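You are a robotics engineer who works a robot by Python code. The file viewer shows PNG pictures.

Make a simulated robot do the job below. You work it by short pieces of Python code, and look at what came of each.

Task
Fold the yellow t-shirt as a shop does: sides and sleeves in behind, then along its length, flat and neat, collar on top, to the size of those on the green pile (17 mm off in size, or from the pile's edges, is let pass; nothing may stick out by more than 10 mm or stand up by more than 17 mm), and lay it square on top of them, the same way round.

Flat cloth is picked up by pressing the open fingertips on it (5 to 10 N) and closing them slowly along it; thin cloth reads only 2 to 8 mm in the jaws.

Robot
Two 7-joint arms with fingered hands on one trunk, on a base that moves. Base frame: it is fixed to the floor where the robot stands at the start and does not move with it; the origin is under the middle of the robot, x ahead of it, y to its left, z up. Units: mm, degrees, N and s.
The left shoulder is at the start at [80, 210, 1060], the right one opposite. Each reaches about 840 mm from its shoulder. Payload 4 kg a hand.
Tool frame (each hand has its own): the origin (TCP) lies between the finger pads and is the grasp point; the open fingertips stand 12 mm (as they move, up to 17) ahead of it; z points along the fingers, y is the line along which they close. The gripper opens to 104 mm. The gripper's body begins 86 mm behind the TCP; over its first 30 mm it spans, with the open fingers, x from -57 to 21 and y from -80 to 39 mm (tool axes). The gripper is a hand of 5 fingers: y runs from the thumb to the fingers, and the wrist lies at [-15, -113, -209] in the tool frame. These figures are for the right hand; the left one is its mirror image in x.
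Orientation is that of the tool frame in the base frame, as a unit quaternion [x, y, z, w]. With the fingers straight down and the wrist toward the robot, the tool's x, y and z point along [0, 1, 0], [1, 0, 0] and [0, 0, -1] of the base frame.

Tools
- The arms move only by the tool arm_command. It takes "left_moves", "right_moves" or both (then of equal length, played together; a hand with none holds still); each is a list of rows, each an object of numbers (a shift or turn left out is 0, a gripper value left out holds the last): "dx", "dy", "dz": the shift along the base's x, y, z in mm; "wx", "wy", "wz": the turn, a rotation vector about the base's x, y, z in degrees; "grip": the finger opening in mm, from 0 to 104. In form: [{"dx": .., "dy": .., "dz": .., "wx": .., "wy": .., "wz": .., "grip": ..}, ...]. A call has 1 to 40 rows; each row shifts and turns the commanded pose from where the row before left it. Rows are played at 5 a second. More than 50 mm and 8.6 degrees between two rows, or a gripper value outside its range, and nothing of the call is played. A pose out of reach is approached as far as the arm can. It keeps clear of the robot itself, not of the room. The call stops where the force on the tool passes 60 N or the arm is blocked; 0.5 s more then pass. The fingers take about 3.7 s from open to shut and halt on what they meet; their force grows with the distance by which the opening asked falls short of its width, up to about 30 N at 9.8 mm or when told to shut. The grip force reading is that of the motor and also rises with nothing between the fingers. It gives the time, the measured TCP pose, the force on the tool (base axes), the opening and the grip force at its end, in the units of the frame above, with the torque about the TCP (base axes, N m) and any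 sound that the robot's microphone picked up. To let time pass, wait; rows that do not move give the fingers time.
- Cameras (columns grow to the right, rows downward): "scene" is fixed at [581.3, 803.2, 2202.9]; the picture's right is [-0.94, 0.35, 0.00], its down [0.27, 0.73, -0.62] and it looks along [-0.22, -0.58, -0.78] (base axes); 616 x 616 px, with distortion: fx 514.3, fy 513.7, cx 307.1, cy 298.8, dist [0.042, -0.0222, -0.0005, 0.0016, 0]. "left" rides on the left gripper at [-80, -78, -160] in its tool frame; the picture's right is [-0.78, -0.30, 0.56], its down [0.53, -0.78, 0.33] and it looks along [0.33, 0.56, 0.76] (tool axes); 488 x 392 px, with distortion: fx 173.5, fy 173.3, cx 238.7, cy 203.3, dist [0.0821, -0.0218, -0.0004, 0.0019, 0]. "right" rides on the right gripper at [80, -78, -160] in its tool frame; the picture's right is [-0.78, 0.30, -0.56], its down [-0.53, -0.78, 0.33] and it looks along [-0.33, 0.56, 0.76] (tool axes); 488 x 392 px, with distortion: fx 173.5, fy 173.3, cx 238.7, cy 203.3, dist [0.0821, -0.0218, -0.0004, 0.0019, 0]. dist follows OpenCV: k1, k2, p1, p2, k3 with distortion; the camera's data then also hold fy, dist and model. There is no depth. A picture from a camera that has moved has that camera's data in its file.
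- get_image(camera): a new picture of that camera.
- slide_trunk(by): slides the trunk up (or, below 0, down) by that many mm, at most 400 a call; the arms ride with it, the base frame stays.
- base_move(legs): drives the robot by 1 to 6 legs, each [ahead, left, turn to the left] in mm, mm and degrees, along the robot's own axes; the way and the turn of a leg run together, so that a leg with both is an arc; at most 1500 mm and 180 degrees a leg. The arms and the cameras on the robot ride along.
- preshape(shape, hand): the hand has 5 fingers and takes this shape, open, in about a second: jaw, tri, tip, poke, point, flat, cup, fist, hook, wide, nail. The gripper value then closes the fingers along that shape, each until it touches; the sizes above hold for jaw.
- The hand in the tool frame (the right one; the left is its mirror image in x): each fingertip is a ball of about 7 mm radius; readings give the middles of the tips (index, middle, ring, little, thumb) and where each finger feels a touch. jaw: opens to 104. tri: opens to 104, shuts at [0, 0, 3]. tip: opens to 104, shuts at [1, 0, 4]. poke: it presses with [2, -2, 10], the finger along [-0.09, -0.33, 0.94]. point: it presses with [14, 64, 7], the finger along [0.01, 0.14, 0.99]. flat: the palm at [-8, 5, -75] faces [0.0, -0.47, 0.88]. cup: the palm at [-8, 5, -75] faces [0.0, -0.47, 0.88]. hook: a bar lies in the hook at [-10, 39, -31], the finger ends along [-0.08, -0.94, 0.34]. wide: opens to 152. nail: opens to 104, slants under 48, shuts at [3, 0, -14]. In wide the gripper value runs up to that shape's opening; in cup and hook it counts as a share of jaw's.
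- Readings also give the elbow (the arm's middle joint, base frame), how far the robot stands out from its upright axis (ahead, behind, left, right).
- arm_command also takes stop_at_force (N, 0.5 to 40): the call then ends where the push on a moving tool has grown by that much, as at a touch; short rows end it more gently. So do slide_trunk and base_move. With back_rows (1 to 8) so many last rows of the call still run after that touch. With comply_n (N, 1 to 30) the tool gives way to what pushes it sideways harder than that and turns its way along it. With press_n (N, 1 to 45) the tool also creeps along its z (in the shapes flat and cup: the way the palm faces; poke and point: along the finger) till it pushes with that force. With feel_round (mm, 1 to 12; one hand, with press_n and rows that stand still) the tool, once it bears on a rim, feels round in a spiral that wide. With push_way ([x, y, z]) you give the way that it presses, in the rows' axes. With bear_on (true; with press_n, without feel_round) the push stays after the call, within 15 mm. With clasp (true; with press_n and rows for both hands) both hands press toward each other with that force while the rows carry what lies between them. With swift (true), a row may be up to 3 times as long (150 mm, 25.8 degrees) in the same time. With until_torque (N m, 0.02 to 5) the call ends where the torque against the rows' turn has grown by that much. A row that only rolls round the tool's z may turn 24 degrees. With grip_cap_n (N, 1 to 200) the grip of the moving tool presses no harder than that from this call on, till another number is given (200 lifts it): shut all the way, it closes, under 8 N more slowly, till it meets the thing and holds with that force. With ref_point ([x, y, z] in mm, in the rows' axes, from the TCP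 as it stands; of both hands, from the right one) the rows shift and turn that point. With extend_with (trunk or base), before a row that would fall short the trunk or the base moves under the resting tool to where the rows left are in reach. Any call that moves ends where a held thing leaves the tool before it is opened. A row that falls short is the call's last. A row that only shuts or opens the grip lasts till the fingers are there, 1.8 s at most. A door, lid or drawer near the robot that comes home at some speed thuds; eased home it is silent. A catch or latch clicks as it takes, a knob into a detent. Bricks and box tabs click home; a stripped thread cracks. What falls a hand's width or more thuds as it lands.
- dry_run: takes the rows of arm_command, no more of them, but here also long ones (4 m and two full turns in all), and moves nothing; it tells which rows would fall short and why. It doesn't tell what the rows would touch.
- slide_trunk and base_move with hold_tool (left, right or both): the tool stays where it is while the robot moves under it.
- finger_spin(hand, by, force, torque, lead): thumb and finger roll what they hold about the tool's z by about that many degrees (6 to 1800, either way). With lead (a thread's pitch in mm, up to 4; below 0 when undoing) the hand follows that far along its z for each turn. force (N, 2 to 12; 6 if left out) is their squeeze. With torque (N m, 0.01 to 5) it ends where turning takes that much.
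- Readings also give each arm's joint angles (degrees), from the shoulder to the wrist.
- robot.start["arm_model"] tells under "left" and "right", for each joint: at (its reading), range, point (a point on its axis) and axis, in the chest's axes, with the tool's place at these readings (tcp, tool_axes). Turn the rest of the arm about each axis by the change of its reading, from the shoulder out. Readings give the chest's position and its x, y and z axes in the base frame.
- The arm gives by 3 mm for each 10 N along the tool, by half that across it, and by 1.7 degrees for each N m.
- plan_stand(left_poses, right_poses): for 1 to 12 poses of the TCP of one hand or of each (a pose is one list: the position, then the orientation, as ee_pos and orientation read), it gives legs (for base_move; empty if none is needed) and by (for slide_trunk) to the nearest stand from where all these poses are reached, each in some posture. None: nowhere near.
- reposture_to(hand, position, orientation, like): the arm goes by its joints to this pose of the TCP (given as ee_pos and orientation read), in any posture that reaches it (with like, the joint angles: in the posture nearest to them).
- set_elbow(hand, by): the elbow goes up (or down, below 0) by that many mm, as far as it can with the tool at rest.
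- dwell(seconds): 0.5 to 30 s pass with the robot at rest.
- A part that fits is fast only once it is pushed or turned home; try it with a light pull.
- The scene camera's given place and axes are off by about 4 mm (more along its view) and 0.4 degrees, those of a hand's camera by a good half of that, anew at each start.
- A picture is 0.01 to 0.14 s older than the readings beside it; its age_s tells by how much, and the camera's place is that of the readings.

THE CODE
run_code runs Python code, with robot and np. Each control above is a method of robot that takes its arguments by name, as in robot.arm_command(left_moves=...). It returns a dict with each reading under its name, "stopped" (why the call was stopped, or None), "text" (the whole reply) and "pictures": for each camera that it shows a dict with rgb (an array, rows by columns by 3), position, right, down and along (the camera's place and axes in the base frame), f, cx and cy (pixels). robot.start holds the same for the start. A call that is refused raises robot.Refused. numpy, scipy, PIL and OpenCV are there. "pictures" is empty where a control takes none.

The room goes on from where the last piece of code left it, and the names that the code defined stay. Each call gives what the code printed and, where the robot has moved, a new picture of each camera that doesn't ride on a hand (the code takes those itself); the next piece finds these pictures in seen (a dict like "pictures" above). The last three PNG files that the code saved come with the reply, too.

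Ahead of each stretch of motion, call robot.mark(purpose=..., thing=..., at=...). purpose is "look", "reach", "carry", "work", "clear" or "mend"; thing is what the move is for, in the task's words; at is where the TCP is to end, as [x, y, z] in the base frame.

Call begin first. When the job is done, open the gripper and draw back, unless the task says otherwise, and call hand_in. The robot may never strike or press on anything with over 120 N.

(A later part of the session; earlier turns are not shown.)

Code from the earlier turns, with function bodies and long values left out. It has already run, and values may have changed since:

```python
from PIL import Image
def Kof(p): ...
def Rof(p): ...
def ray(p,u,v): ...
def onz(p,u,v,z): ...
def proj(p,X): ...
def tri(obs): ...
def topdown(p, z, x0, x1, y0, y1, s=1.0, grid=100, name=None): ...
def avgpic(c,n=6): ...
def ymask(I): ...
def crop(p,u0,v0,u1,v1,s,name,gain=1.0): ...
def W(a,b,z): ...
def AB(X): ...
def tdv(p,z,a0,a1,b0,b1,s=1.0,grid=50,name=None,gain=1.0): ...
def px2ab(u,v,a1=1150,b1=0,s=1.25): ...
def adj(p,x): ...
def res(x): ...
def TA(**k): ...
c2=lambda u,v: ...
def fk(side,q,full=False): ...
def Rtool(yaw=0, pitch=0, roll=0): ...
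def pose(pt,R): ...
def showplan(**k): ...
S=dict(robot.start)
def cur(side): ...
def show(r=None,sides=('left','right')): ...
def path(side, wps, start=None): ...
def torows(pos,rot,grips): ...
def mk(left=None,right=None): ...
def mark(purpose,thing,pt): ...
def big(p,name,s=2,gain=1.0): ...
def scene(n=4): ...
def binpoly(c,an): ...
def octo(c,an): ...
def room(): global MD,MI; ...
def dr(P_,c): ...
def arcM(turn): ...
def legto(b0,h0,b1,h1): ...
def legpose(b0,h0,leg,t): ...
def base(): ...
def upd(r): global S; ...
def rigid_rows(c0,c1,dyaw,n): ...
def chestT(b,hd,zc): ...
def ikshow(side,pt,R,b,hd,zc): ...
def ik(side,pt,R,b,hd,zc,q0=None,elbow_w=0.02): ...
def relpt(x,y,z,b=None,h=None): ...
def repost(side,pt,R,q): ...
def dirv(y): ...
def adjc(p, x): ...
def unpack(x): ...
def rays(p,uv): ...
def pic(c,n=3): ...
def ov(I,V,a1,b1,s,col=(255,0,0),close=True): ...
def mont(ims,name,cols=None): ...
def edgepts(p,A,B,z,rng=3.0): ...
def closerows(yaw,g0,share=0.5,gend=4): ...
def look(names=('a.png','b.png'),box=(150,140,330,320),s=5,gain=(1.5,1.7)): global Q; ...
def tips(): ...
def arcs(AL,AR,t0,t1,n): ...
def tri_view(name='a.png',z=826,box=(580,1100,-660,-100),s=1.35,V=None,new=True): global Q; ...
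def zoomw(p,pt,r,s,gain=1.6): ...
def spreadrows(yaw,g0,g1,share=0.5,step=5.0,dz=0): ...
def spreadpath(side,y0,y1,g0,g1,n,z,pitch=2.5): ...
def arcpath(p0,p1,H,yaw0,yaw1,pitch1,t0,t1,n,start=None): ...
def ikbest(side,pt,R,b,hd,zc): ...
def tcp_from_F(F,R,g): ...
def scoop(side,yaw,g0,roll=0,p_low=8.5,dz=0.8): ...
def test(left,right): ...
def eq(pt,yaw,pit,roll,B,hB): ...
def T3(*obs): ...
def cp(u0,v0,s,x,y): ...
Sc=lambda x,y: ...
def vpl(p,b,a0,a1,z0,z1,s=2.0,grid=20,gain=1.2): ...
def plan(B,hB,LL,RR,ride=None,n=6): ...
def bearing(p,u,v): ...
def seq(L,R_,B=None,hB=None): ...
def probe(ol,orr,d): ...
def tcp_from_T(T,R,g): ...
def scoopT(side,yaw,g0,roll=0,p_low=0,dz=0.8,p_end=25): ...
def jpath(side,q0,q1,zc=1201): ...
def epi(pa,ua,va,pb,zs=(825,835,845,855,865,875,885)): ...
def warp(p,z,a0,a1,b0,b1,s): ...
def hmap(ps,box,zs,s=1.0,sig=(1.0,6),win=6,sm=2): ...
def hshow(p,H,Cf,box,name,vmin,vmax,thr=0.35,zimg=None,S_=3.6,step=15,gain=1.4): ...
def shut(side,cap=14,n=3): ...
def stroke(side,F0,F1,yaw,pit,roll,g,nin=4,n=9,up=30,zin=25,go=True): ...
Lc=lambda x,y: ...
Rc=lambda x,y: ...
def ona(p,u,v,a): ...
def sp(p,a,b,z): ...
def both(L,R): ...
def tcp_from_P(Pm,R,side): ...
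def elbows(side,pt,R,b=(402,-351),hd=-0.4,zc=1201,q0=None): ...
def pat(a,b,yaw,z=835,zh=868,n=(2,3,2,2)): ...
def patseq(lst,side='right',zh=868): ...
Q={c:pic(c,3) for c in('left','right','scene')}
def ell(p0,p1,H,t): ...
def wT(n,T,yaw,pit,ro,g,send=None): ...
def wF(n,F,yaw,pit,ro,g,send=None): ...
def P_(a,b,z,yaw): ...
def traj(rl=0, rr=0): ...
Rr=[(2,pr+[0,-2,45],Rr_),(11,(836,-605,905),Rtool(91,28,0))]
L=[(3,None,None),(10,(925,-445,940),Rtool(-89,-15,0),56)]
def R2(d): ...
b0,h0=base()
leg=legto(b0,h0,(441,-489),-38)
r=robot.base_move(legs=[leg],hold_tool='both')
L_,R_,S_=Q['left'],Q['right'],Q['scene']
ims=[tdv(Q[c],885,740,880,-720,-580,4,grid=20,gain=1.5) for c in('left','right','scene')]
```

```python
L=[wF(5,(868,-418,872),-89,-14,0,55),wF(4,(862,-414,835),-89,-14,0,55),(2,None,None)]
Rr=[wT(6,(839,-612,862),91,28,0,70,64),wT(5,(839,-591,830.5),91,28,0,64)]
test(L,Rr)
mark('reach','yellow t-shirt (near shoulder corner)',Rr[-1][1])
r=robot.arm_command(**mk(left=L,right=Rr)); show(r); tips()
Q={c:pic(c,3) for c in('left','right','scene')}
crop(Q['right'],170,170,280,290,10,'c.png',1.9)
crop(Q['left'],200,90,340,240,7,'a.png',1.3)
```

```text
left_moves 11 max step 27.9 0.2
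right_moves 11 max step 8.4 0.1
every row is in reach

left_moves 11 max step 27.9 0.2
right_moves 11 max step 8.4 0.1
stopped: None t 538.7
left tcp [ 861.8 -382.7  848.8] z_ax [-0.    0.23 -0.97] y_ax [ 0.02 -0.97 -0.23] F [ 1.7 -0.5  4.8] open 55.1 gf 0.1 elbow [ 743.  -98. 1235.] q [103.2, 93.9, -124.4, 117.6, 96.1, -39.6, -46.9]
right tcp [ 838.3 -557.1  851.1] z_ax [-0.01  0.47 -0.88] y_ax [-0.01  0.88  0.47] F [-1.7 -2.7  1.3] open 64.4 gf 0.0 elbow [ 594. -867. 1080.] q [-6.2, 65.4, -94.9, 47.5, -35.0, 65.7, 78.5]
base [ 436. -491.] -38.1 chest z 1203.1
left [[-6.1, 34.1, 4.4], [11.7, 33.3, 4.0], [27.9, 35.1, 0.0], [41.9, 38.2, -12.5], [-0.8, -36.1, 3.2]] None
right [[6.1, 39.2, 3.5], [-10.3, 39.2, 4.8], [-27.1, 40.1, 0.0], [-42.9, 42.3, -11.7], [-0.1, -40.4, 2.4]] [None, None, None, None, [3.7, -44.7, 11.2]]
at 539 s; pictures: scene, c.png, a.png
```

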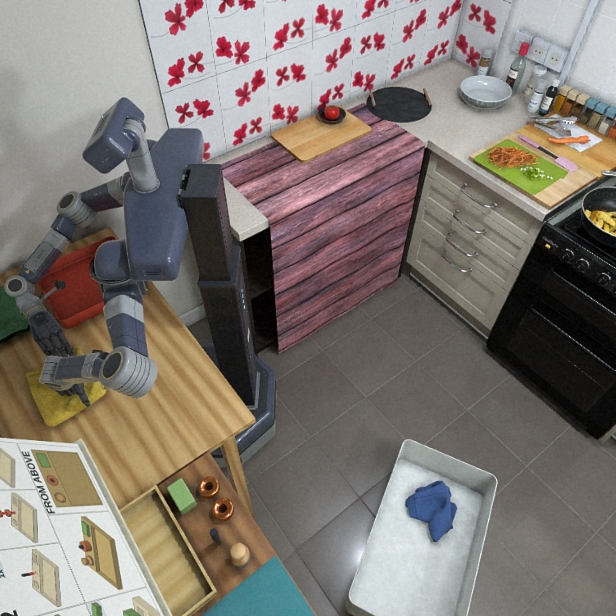

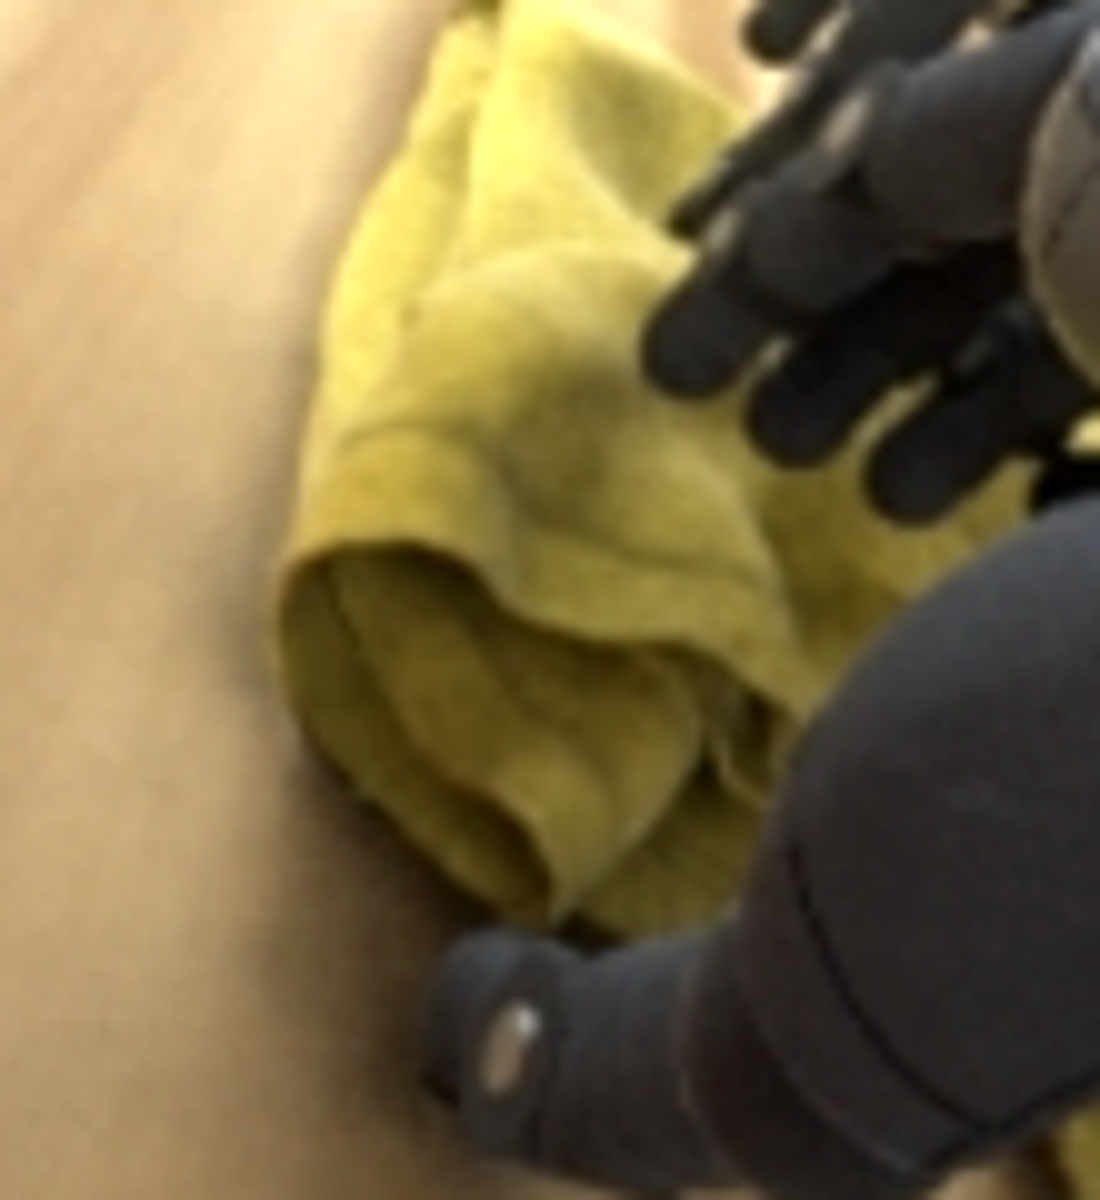

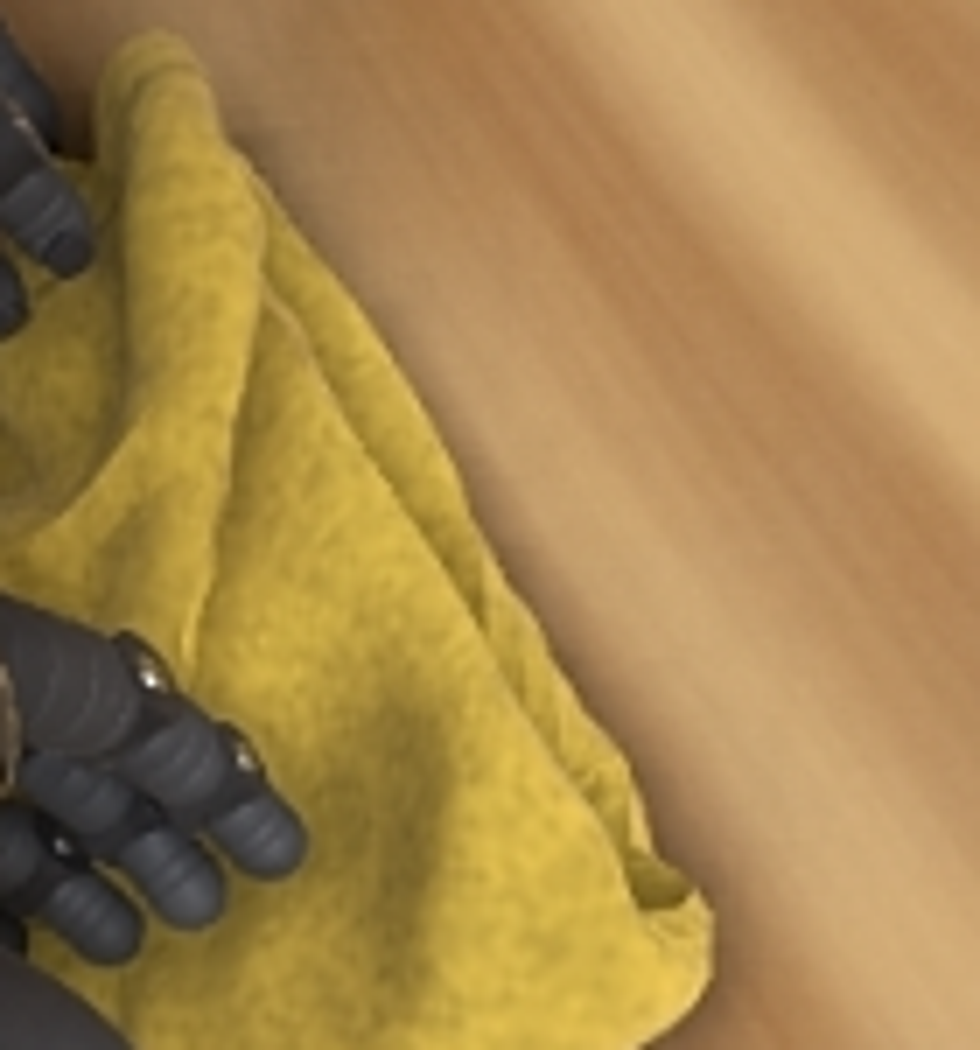

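```python
Rr=[wT(6,(838,-559,831),91,28,0,64)]
mark('work','yellow t-shirt (thumb under the near shoulder corner)',Rr[-1][1])
r=robot.arm_command(**mk(right=Rr)); show(r,('right',)); tips()
Q={c:pic(c,3) for c in('left','right','scene')}
crop(Q['right'],170,190,280,300,10,'c.png',2.1)
crop(Q['left'],180,80,320,230,7,'a.png',1.3)
```

```text
right_moves 6 max step 6.5 0.0
stopped: None t 540.6
right tcp [ 836.7 -525.3  851.8] z_ax [-0.01  0.47 -0.88] y_ax [-0.02  0.88  0.47] F [-1.4 -2.8  1.5] open 64.4 gf 0.0 elbow [ 600. -856. 1079.] q [-9.1, 65.2, -94.8, 49.1, -35.2, 61.9, 80.4]
base [ 436. -491.] -38.1 chest z 1203.0
left [[-5.8, 35.5, 4.5], [10.9, 34.6, 4.5], [27.9, 35.1, 0.0], [41.9, 38.2, -12.5], [-0.8, -36.1, 3.2]] None
right [[6.1, 39.2, 3.5], [-10.3, 39.2, 4.8], [-27.1, 40.1, 0.0], [-42.9, 42.3, -11.7], [-0.1, -40.4, 2.4]] None
at 541 s; pictures: scene, c.png, a.png
```

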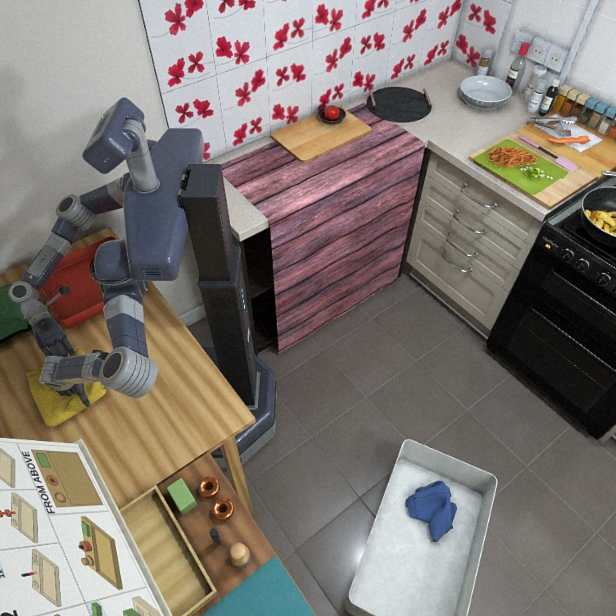

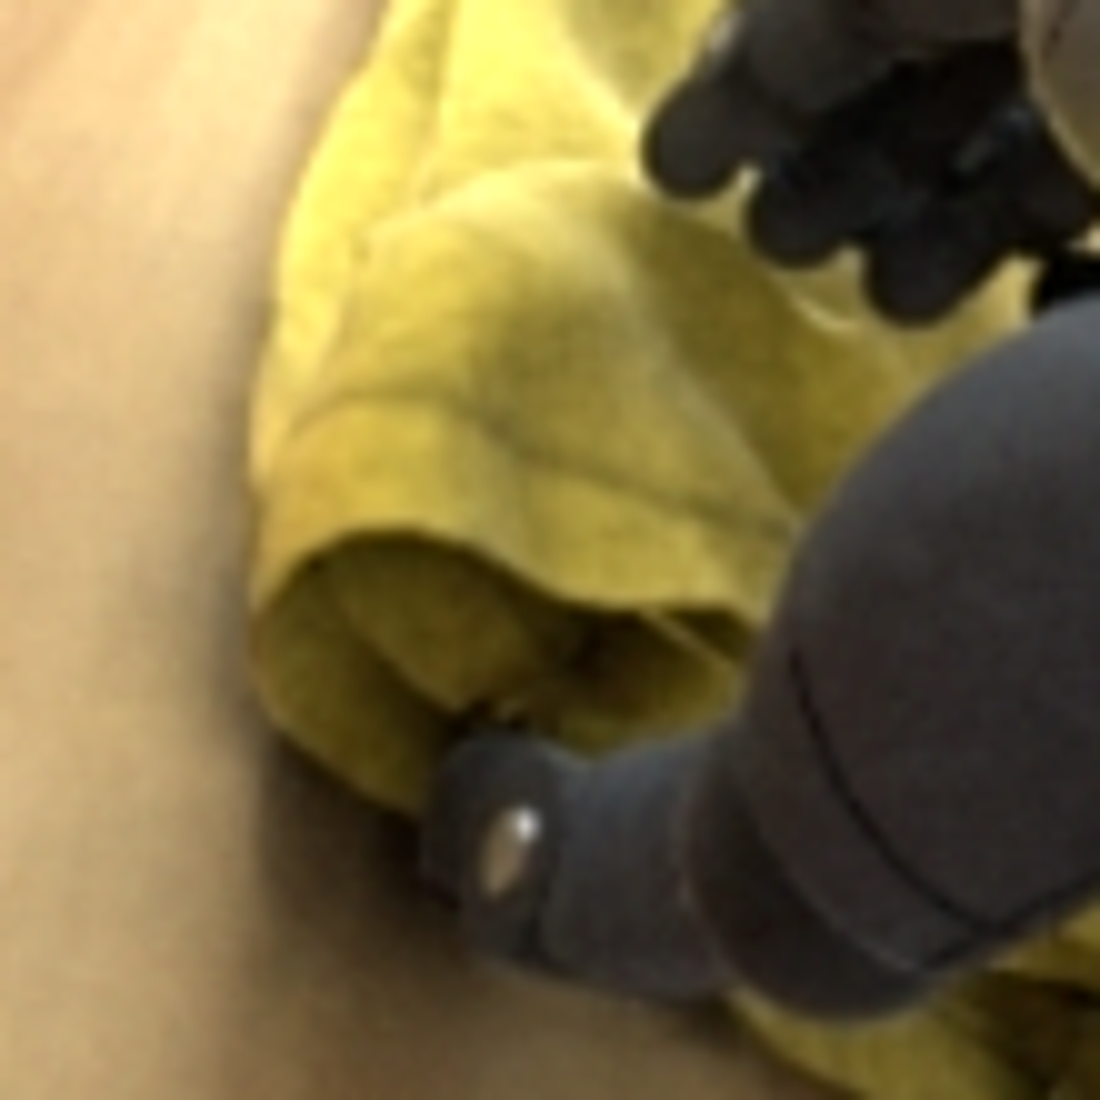

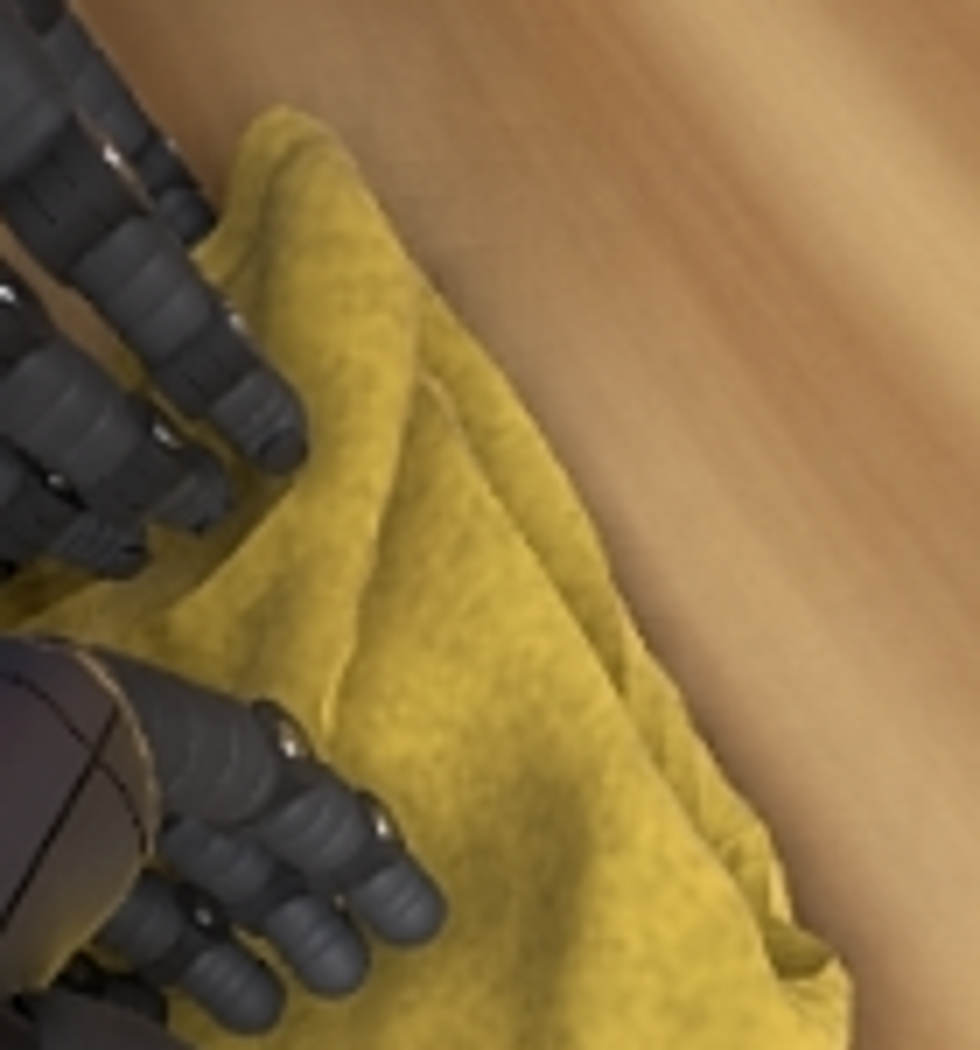

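```python
Rr=[wT(4,(838,-556,846),91,28,0,64)]
r=robot.arm_command(**mk(right=Rr)); show(r,('right',))
Q={c:pic(c,3) for c in('left','right','scene')}
crop(Q['right'],170,190,280,300,10,'c.png',2.3)
crop(Q['left'],180,80,320,230,7,'a.png',1.3)
```

```text
right_moves 4 max step 4.4 0.0
stopped: None t 541.8
right tcp [ 837.8 -522.4  866.3] z_ax [-0.    0.46 -0.89] y_ax [-0.02  0.89  0.46] F [-1.1 -2.8  0.8] open 64.4 gf 0.0 elbow [ 602. -860. 1087.] q [-8.5, 66.9, -94.9, 51.6, -35.4, 60.8, 82.6]
base [ 436. -491.] -38.1 chest z 1203.0
at 542 s; pictures: scene, c.png, a.png
```

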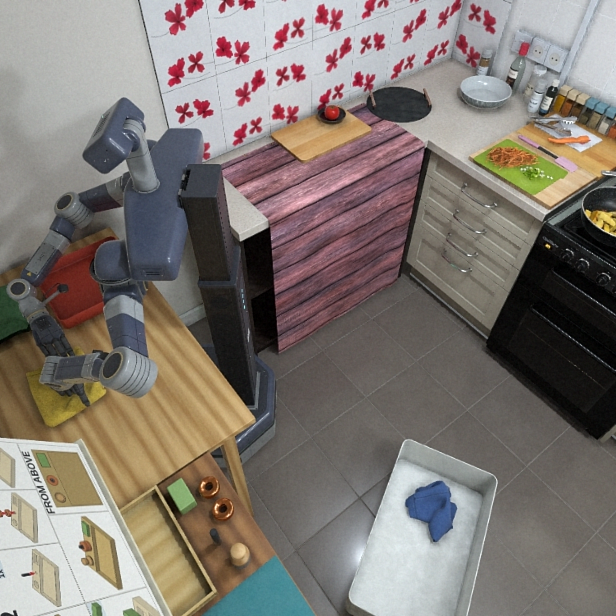

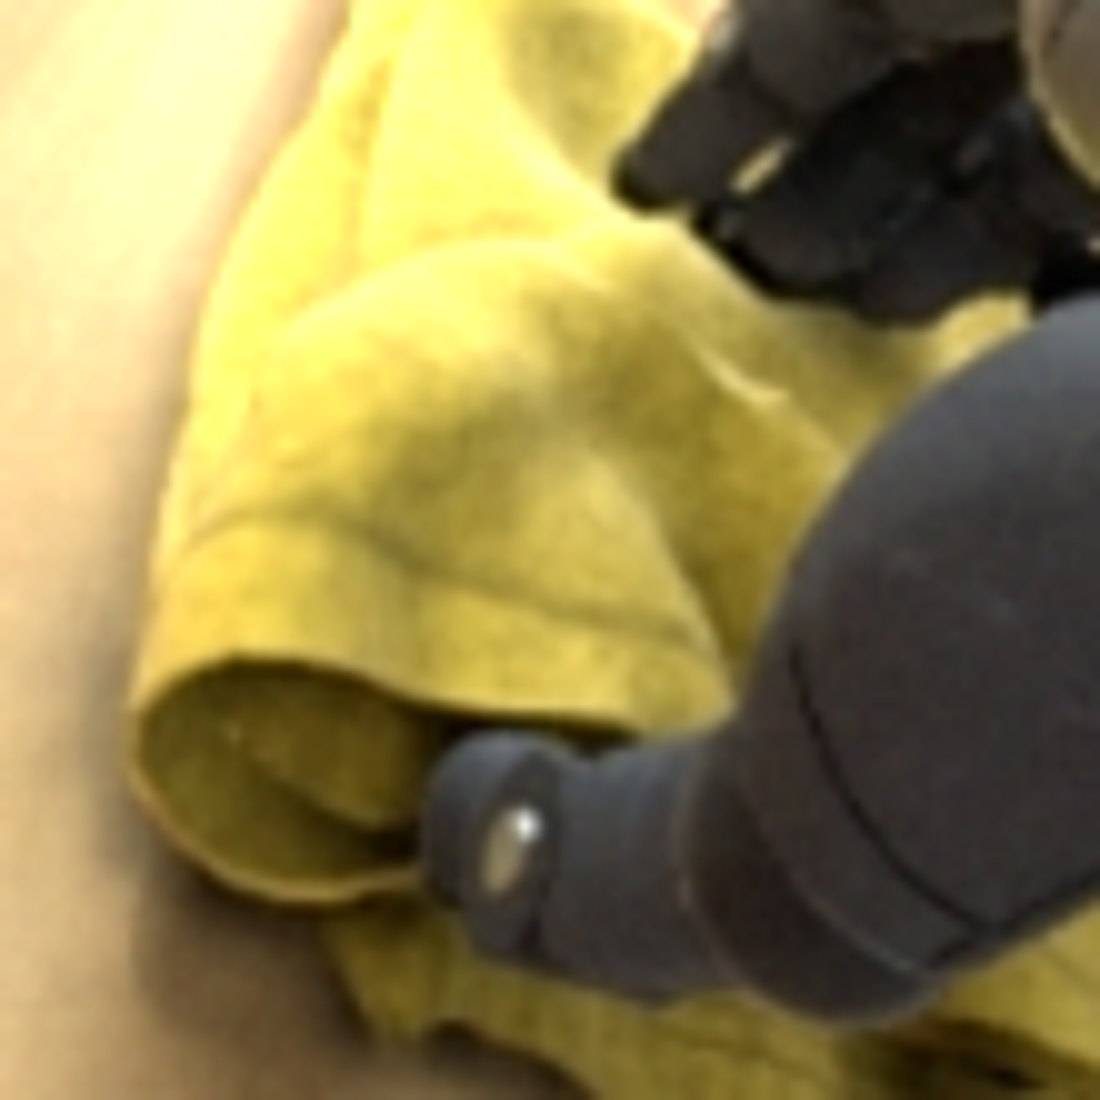

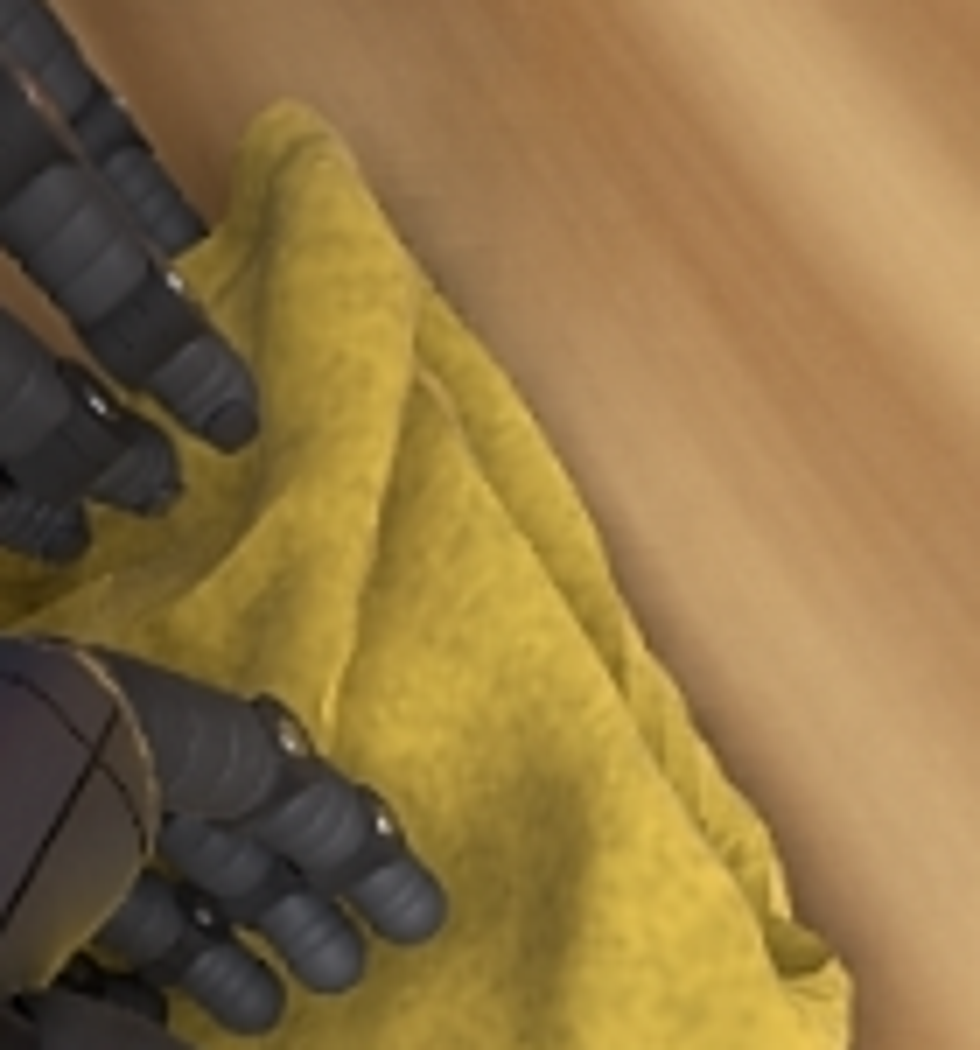

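```python
Qa=Q
Rr=[wT(3,(834,-582,848),91,27,0,64),wT(4,(815,-583,831),91,24,0,64)]
mark('reach','yellow t-shirt (near shoulder corner, at its crease)',Rr[-1][1])
for nm,v in dict(thenar=(21,-80,-86),mcp=(12,-65,-45),flange=(23,-100,-150),cam=(80,-78,-160)).items(): print(nm,(Rr[-1][1]+AB(Rr[-1][2]@np.array(v,float))).round())
r=robot.arm_command(**mk(right=Rr)); show(r,('right',))
Q={c:pic(c,3) for c in('left','right','scene')}
crop(Q['right'],190,180,290,280,11,'c.png',2.3)
crop(Qa['right'],170,240,270,340,11,'b.png',2.3)
```

```text
thenar [ 795. -656.  895.]
mcp [ 804. -626.  864.]
flange [ 794. -701.  945.]
cam [ 737. -686.  963.]
right_moves 7 max step 12.1 0.8
stopped: None t 543.7
right tcp [ 814.6 -548.2  849. ] z_ax [-0.01  0.41 -0.91] y_ax [-0.02  0.91  0.41] F [-1.7 -1.9  0.3] open 64.4 gf 0.0 elbow [ 585. -883. 1088.] q [-2.5, 66.8, -99.0, 58.1, -38.5, 58.5, 83.9]
base [ 436. -491.] -38.1 chest z 1203.0
at 544 s; pictures: scene, c.png, b.png
```

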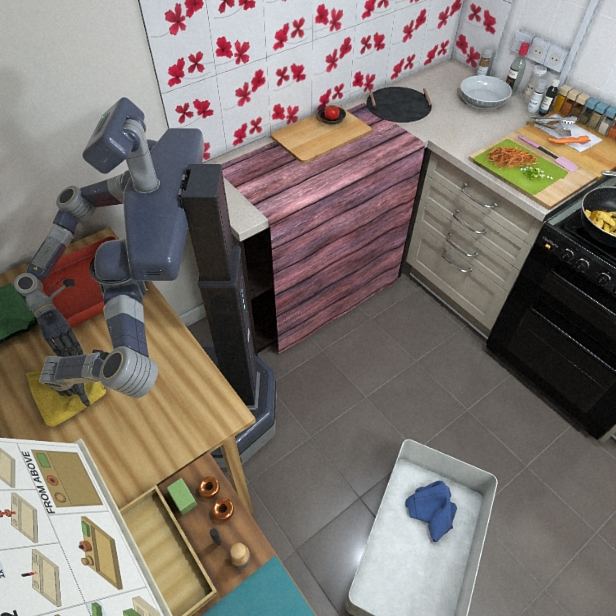

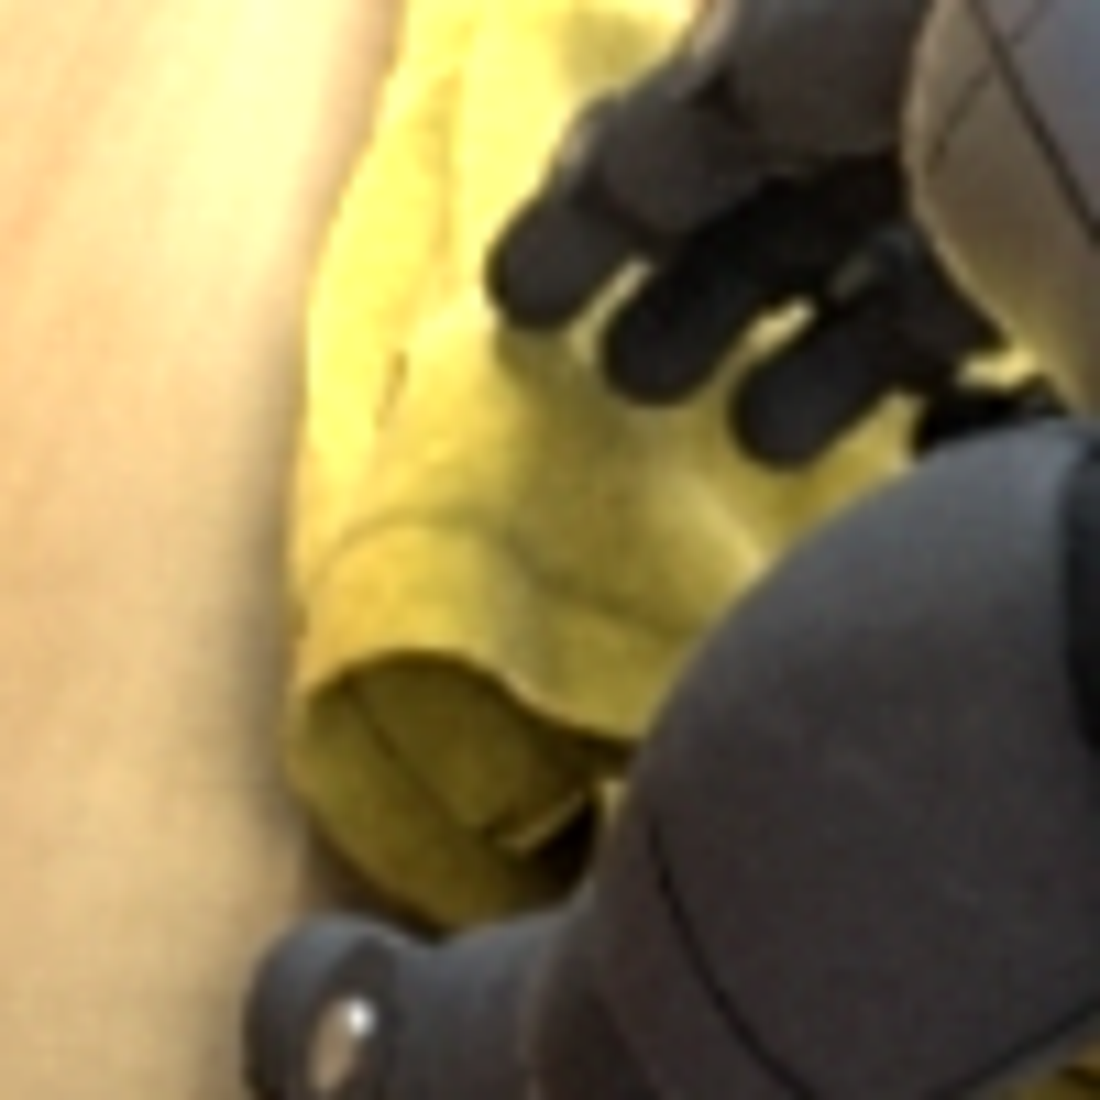

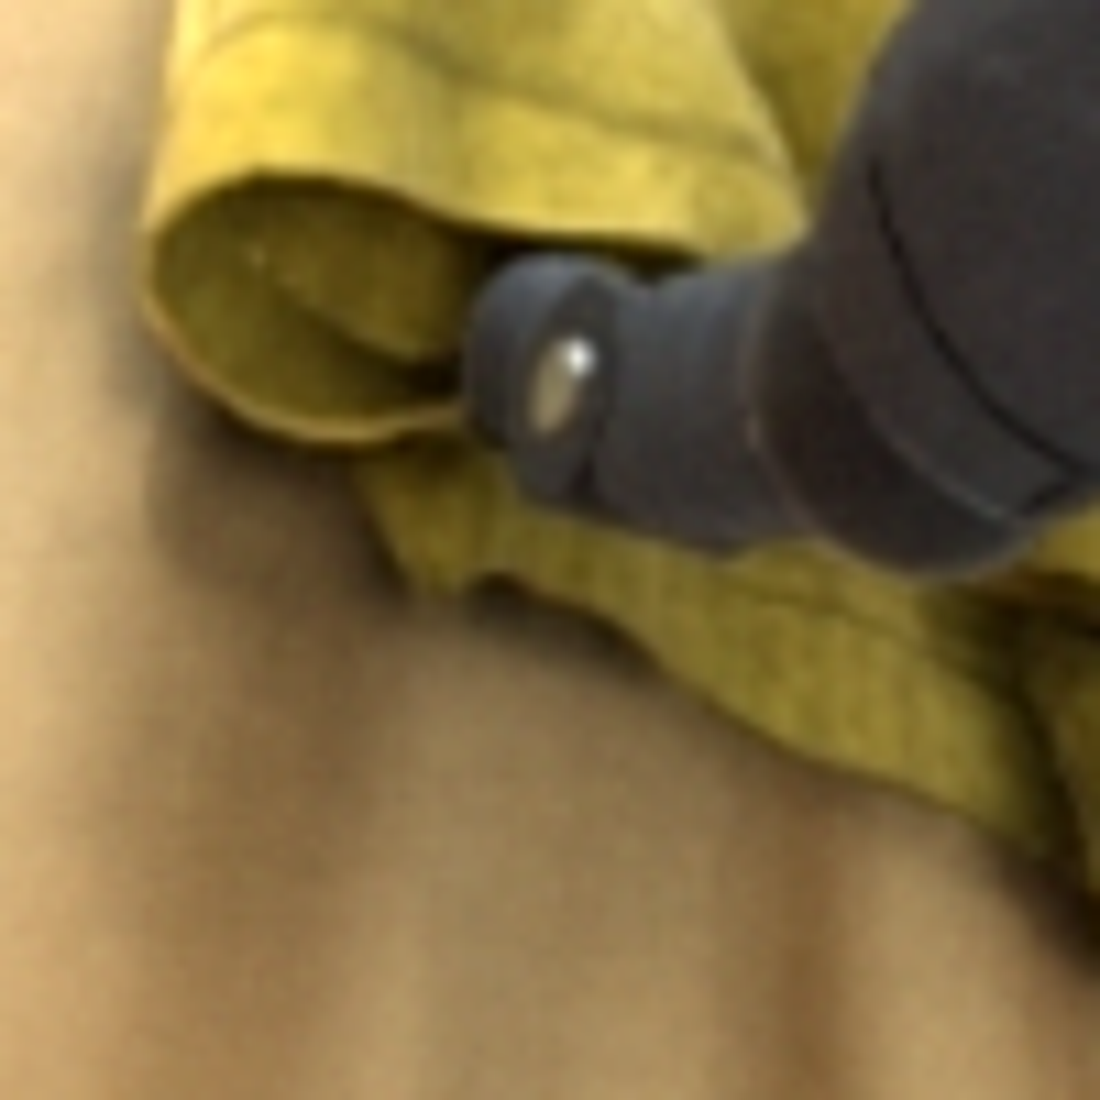

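```python
Rr=[wT(2,(822,-592,833),91,25,0,64),wT(3,(863,-589,832),91,28,0,64),wT(3,(863,-579,830.3),91,28,0,64)]
mark('reach','yellow t-shirt (collar, near side)',Rr[-1][1])
r=robot.arm_command(**mk(right=Rr)); show(r,('right',))
Q={c:pic(c,4) for c in('left','right','scene')}
crop(Q['right'],180,215,270,305,12,'c.png',2.3)
ims=[tdv(Q['right'],826,800,980,-610,-500,5,grid=20,gain=2.1),tdv(Qa['right'],826,800,980,-610,-500,5,grid=20,gain=2.1)]
mont(ims,'t.png',2)
```

```text
right_moves 8 max step 18.6 1.0
stopped: None t 545.8
right tcp [ 862.3 -545.7  851. ] z_ax [-0.01  0.47 -0.88] y_ax [-0.02  0.88  0.47] F [-1.  -3.4  3.3] open 64.1 gf 0.2 elbow [ 612. -840. 1082.] q [-13.1, 66.0, -92.4, 38.1, -33.5, 68.7, 76.9]
base [ 436. -491.] -38.1 chest z 1203.1
at 546 s; pictures: scene, c.png, t.png
```

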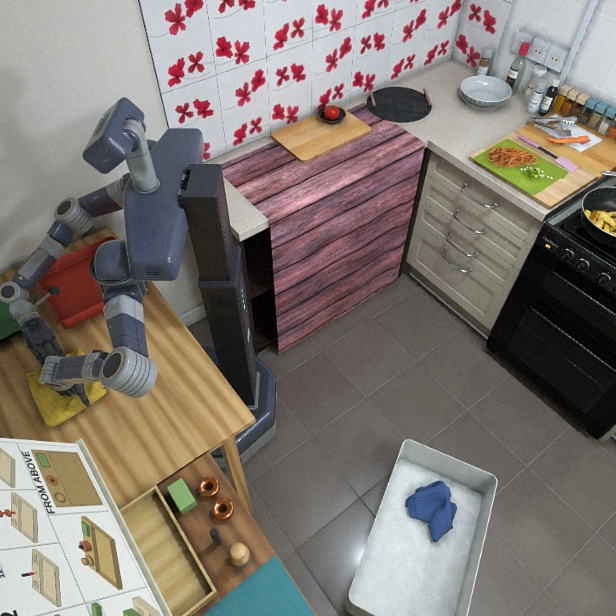

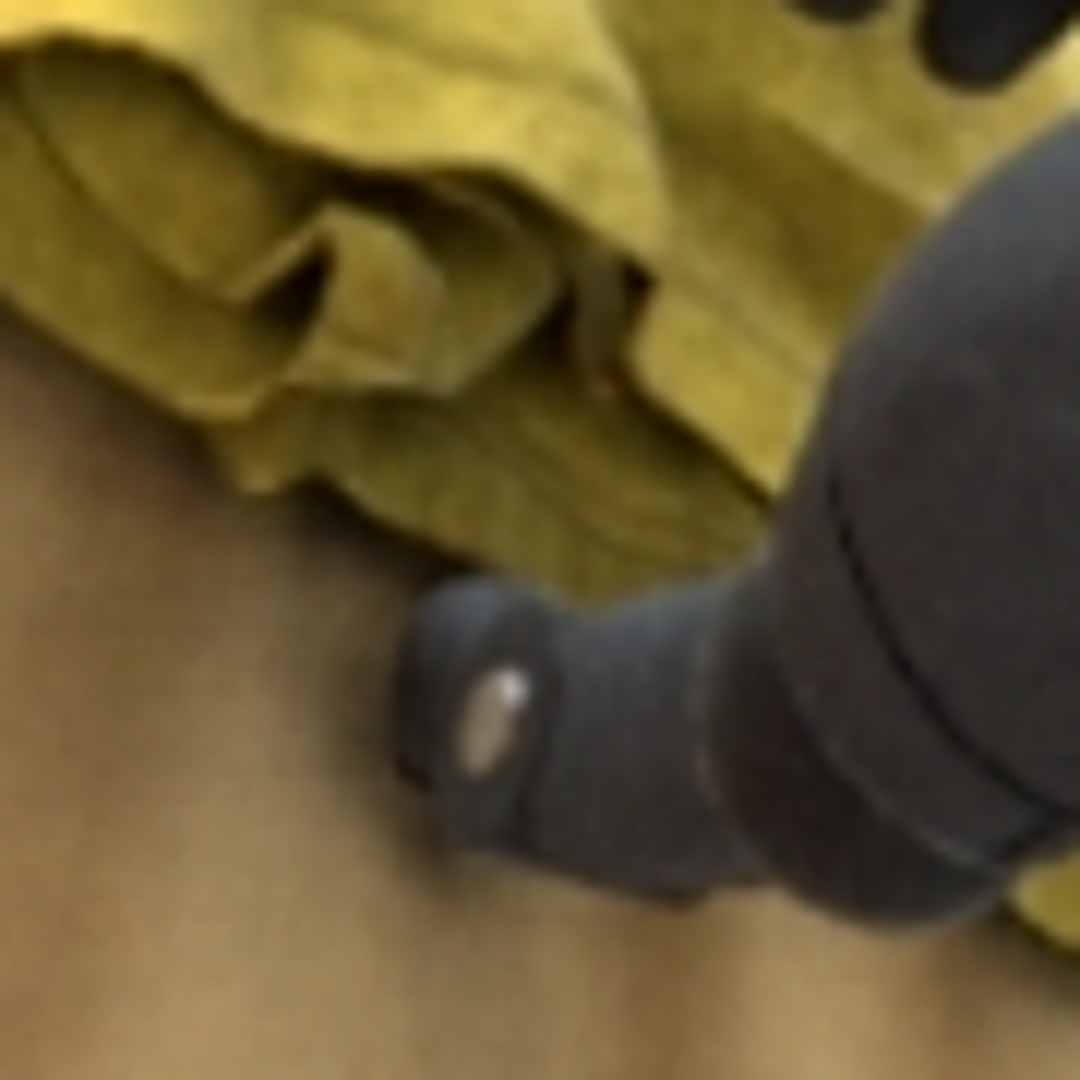

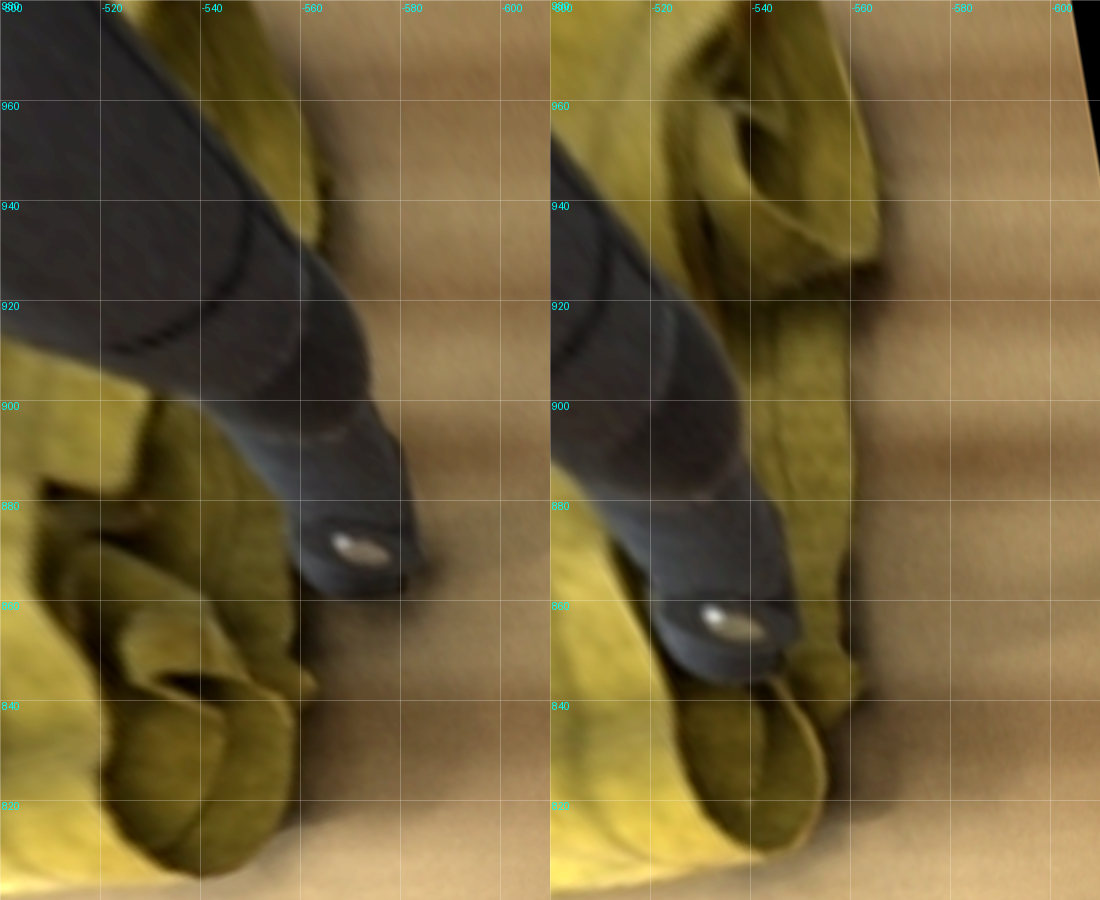

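```python
Rr=[wT(5,(859,-559,830.8),91,28,0,64)]
mark('work','yellow t-shirt (thumb under the collar)',Rr[-1][1])
r=robot.arm_command(**mk(right=Rr)); show(r,('right',))
Q={c:pic(c,4) for c in('left','right','scene')}
crop(Q['right'],180,225,270,315,12,'c.png',2.4)
```

```text
right_moves 5 max step 5.1 0.0
stopped: None t 547.3
right tcp [ 858.9 -525.6  851.8] z_ax [-0.01  0.47 -0.88] y_ax [-0.02  0.88  0.47] F [-1.  -3.9  5. ] open 68.8 gf 0.1 elbow [ 614. -836. 1081.] q [-14.2, 65.9, -92.6, 40.2, -33.8, 65.8, 78.5]
base [ 436. -491.] -38.1 chest z 1203.1
at 547 s; pictures: scene, c.png
```

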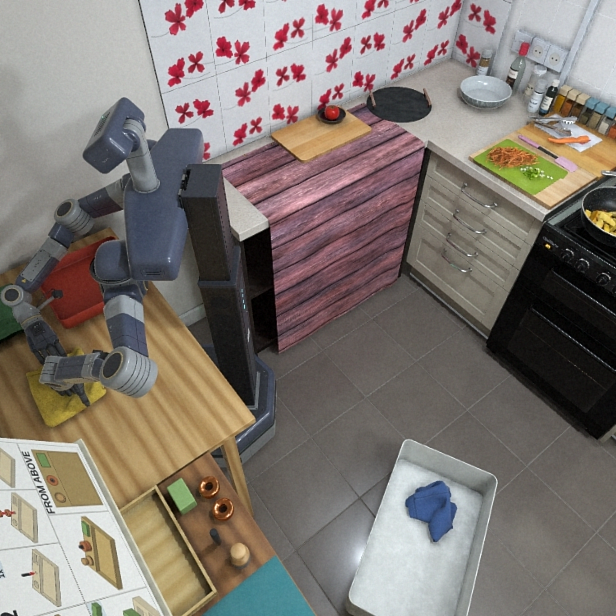

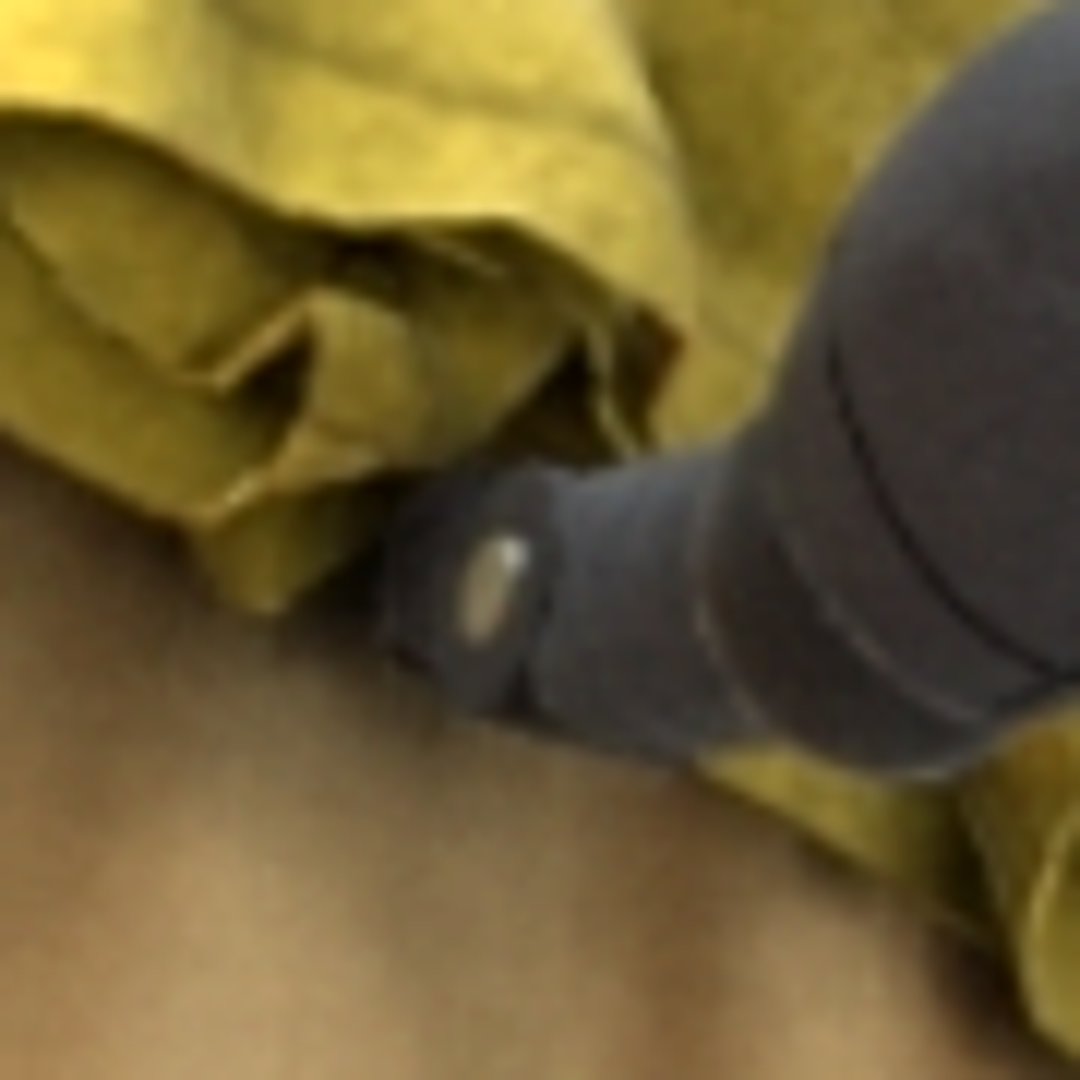

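```python
Rr=[wT(4,(859,-556,845),91,28,0,64)]
r=robot.arm_command(**mk(right=Rr)); show(r,('right',))
Q={c:pic(c,4) for c in('left','right','scene')}
crop(Q['right'],170,235,260,325,12,'c.png',2.4)
```

```text
right_moves 4 max step 4.2 0.0
stopped: None t 548.6
right tcp [ 858.  -521.8  864.2] z_ax [-0.01  0.47 -0.88] y_ax [-0.02  0.88  0.47] F [-1.4 -2.2  1.5] open 63.4 gf 0.0 elbow [ 615. -840. 1087.] q [-13.3, 67.0, -92.7, 43.0, -34.0, 64.8, 80.5]
base [ 436. -491.] -38.1 chest z 1203.0
at 549 s; pictures: scene, c.png
```

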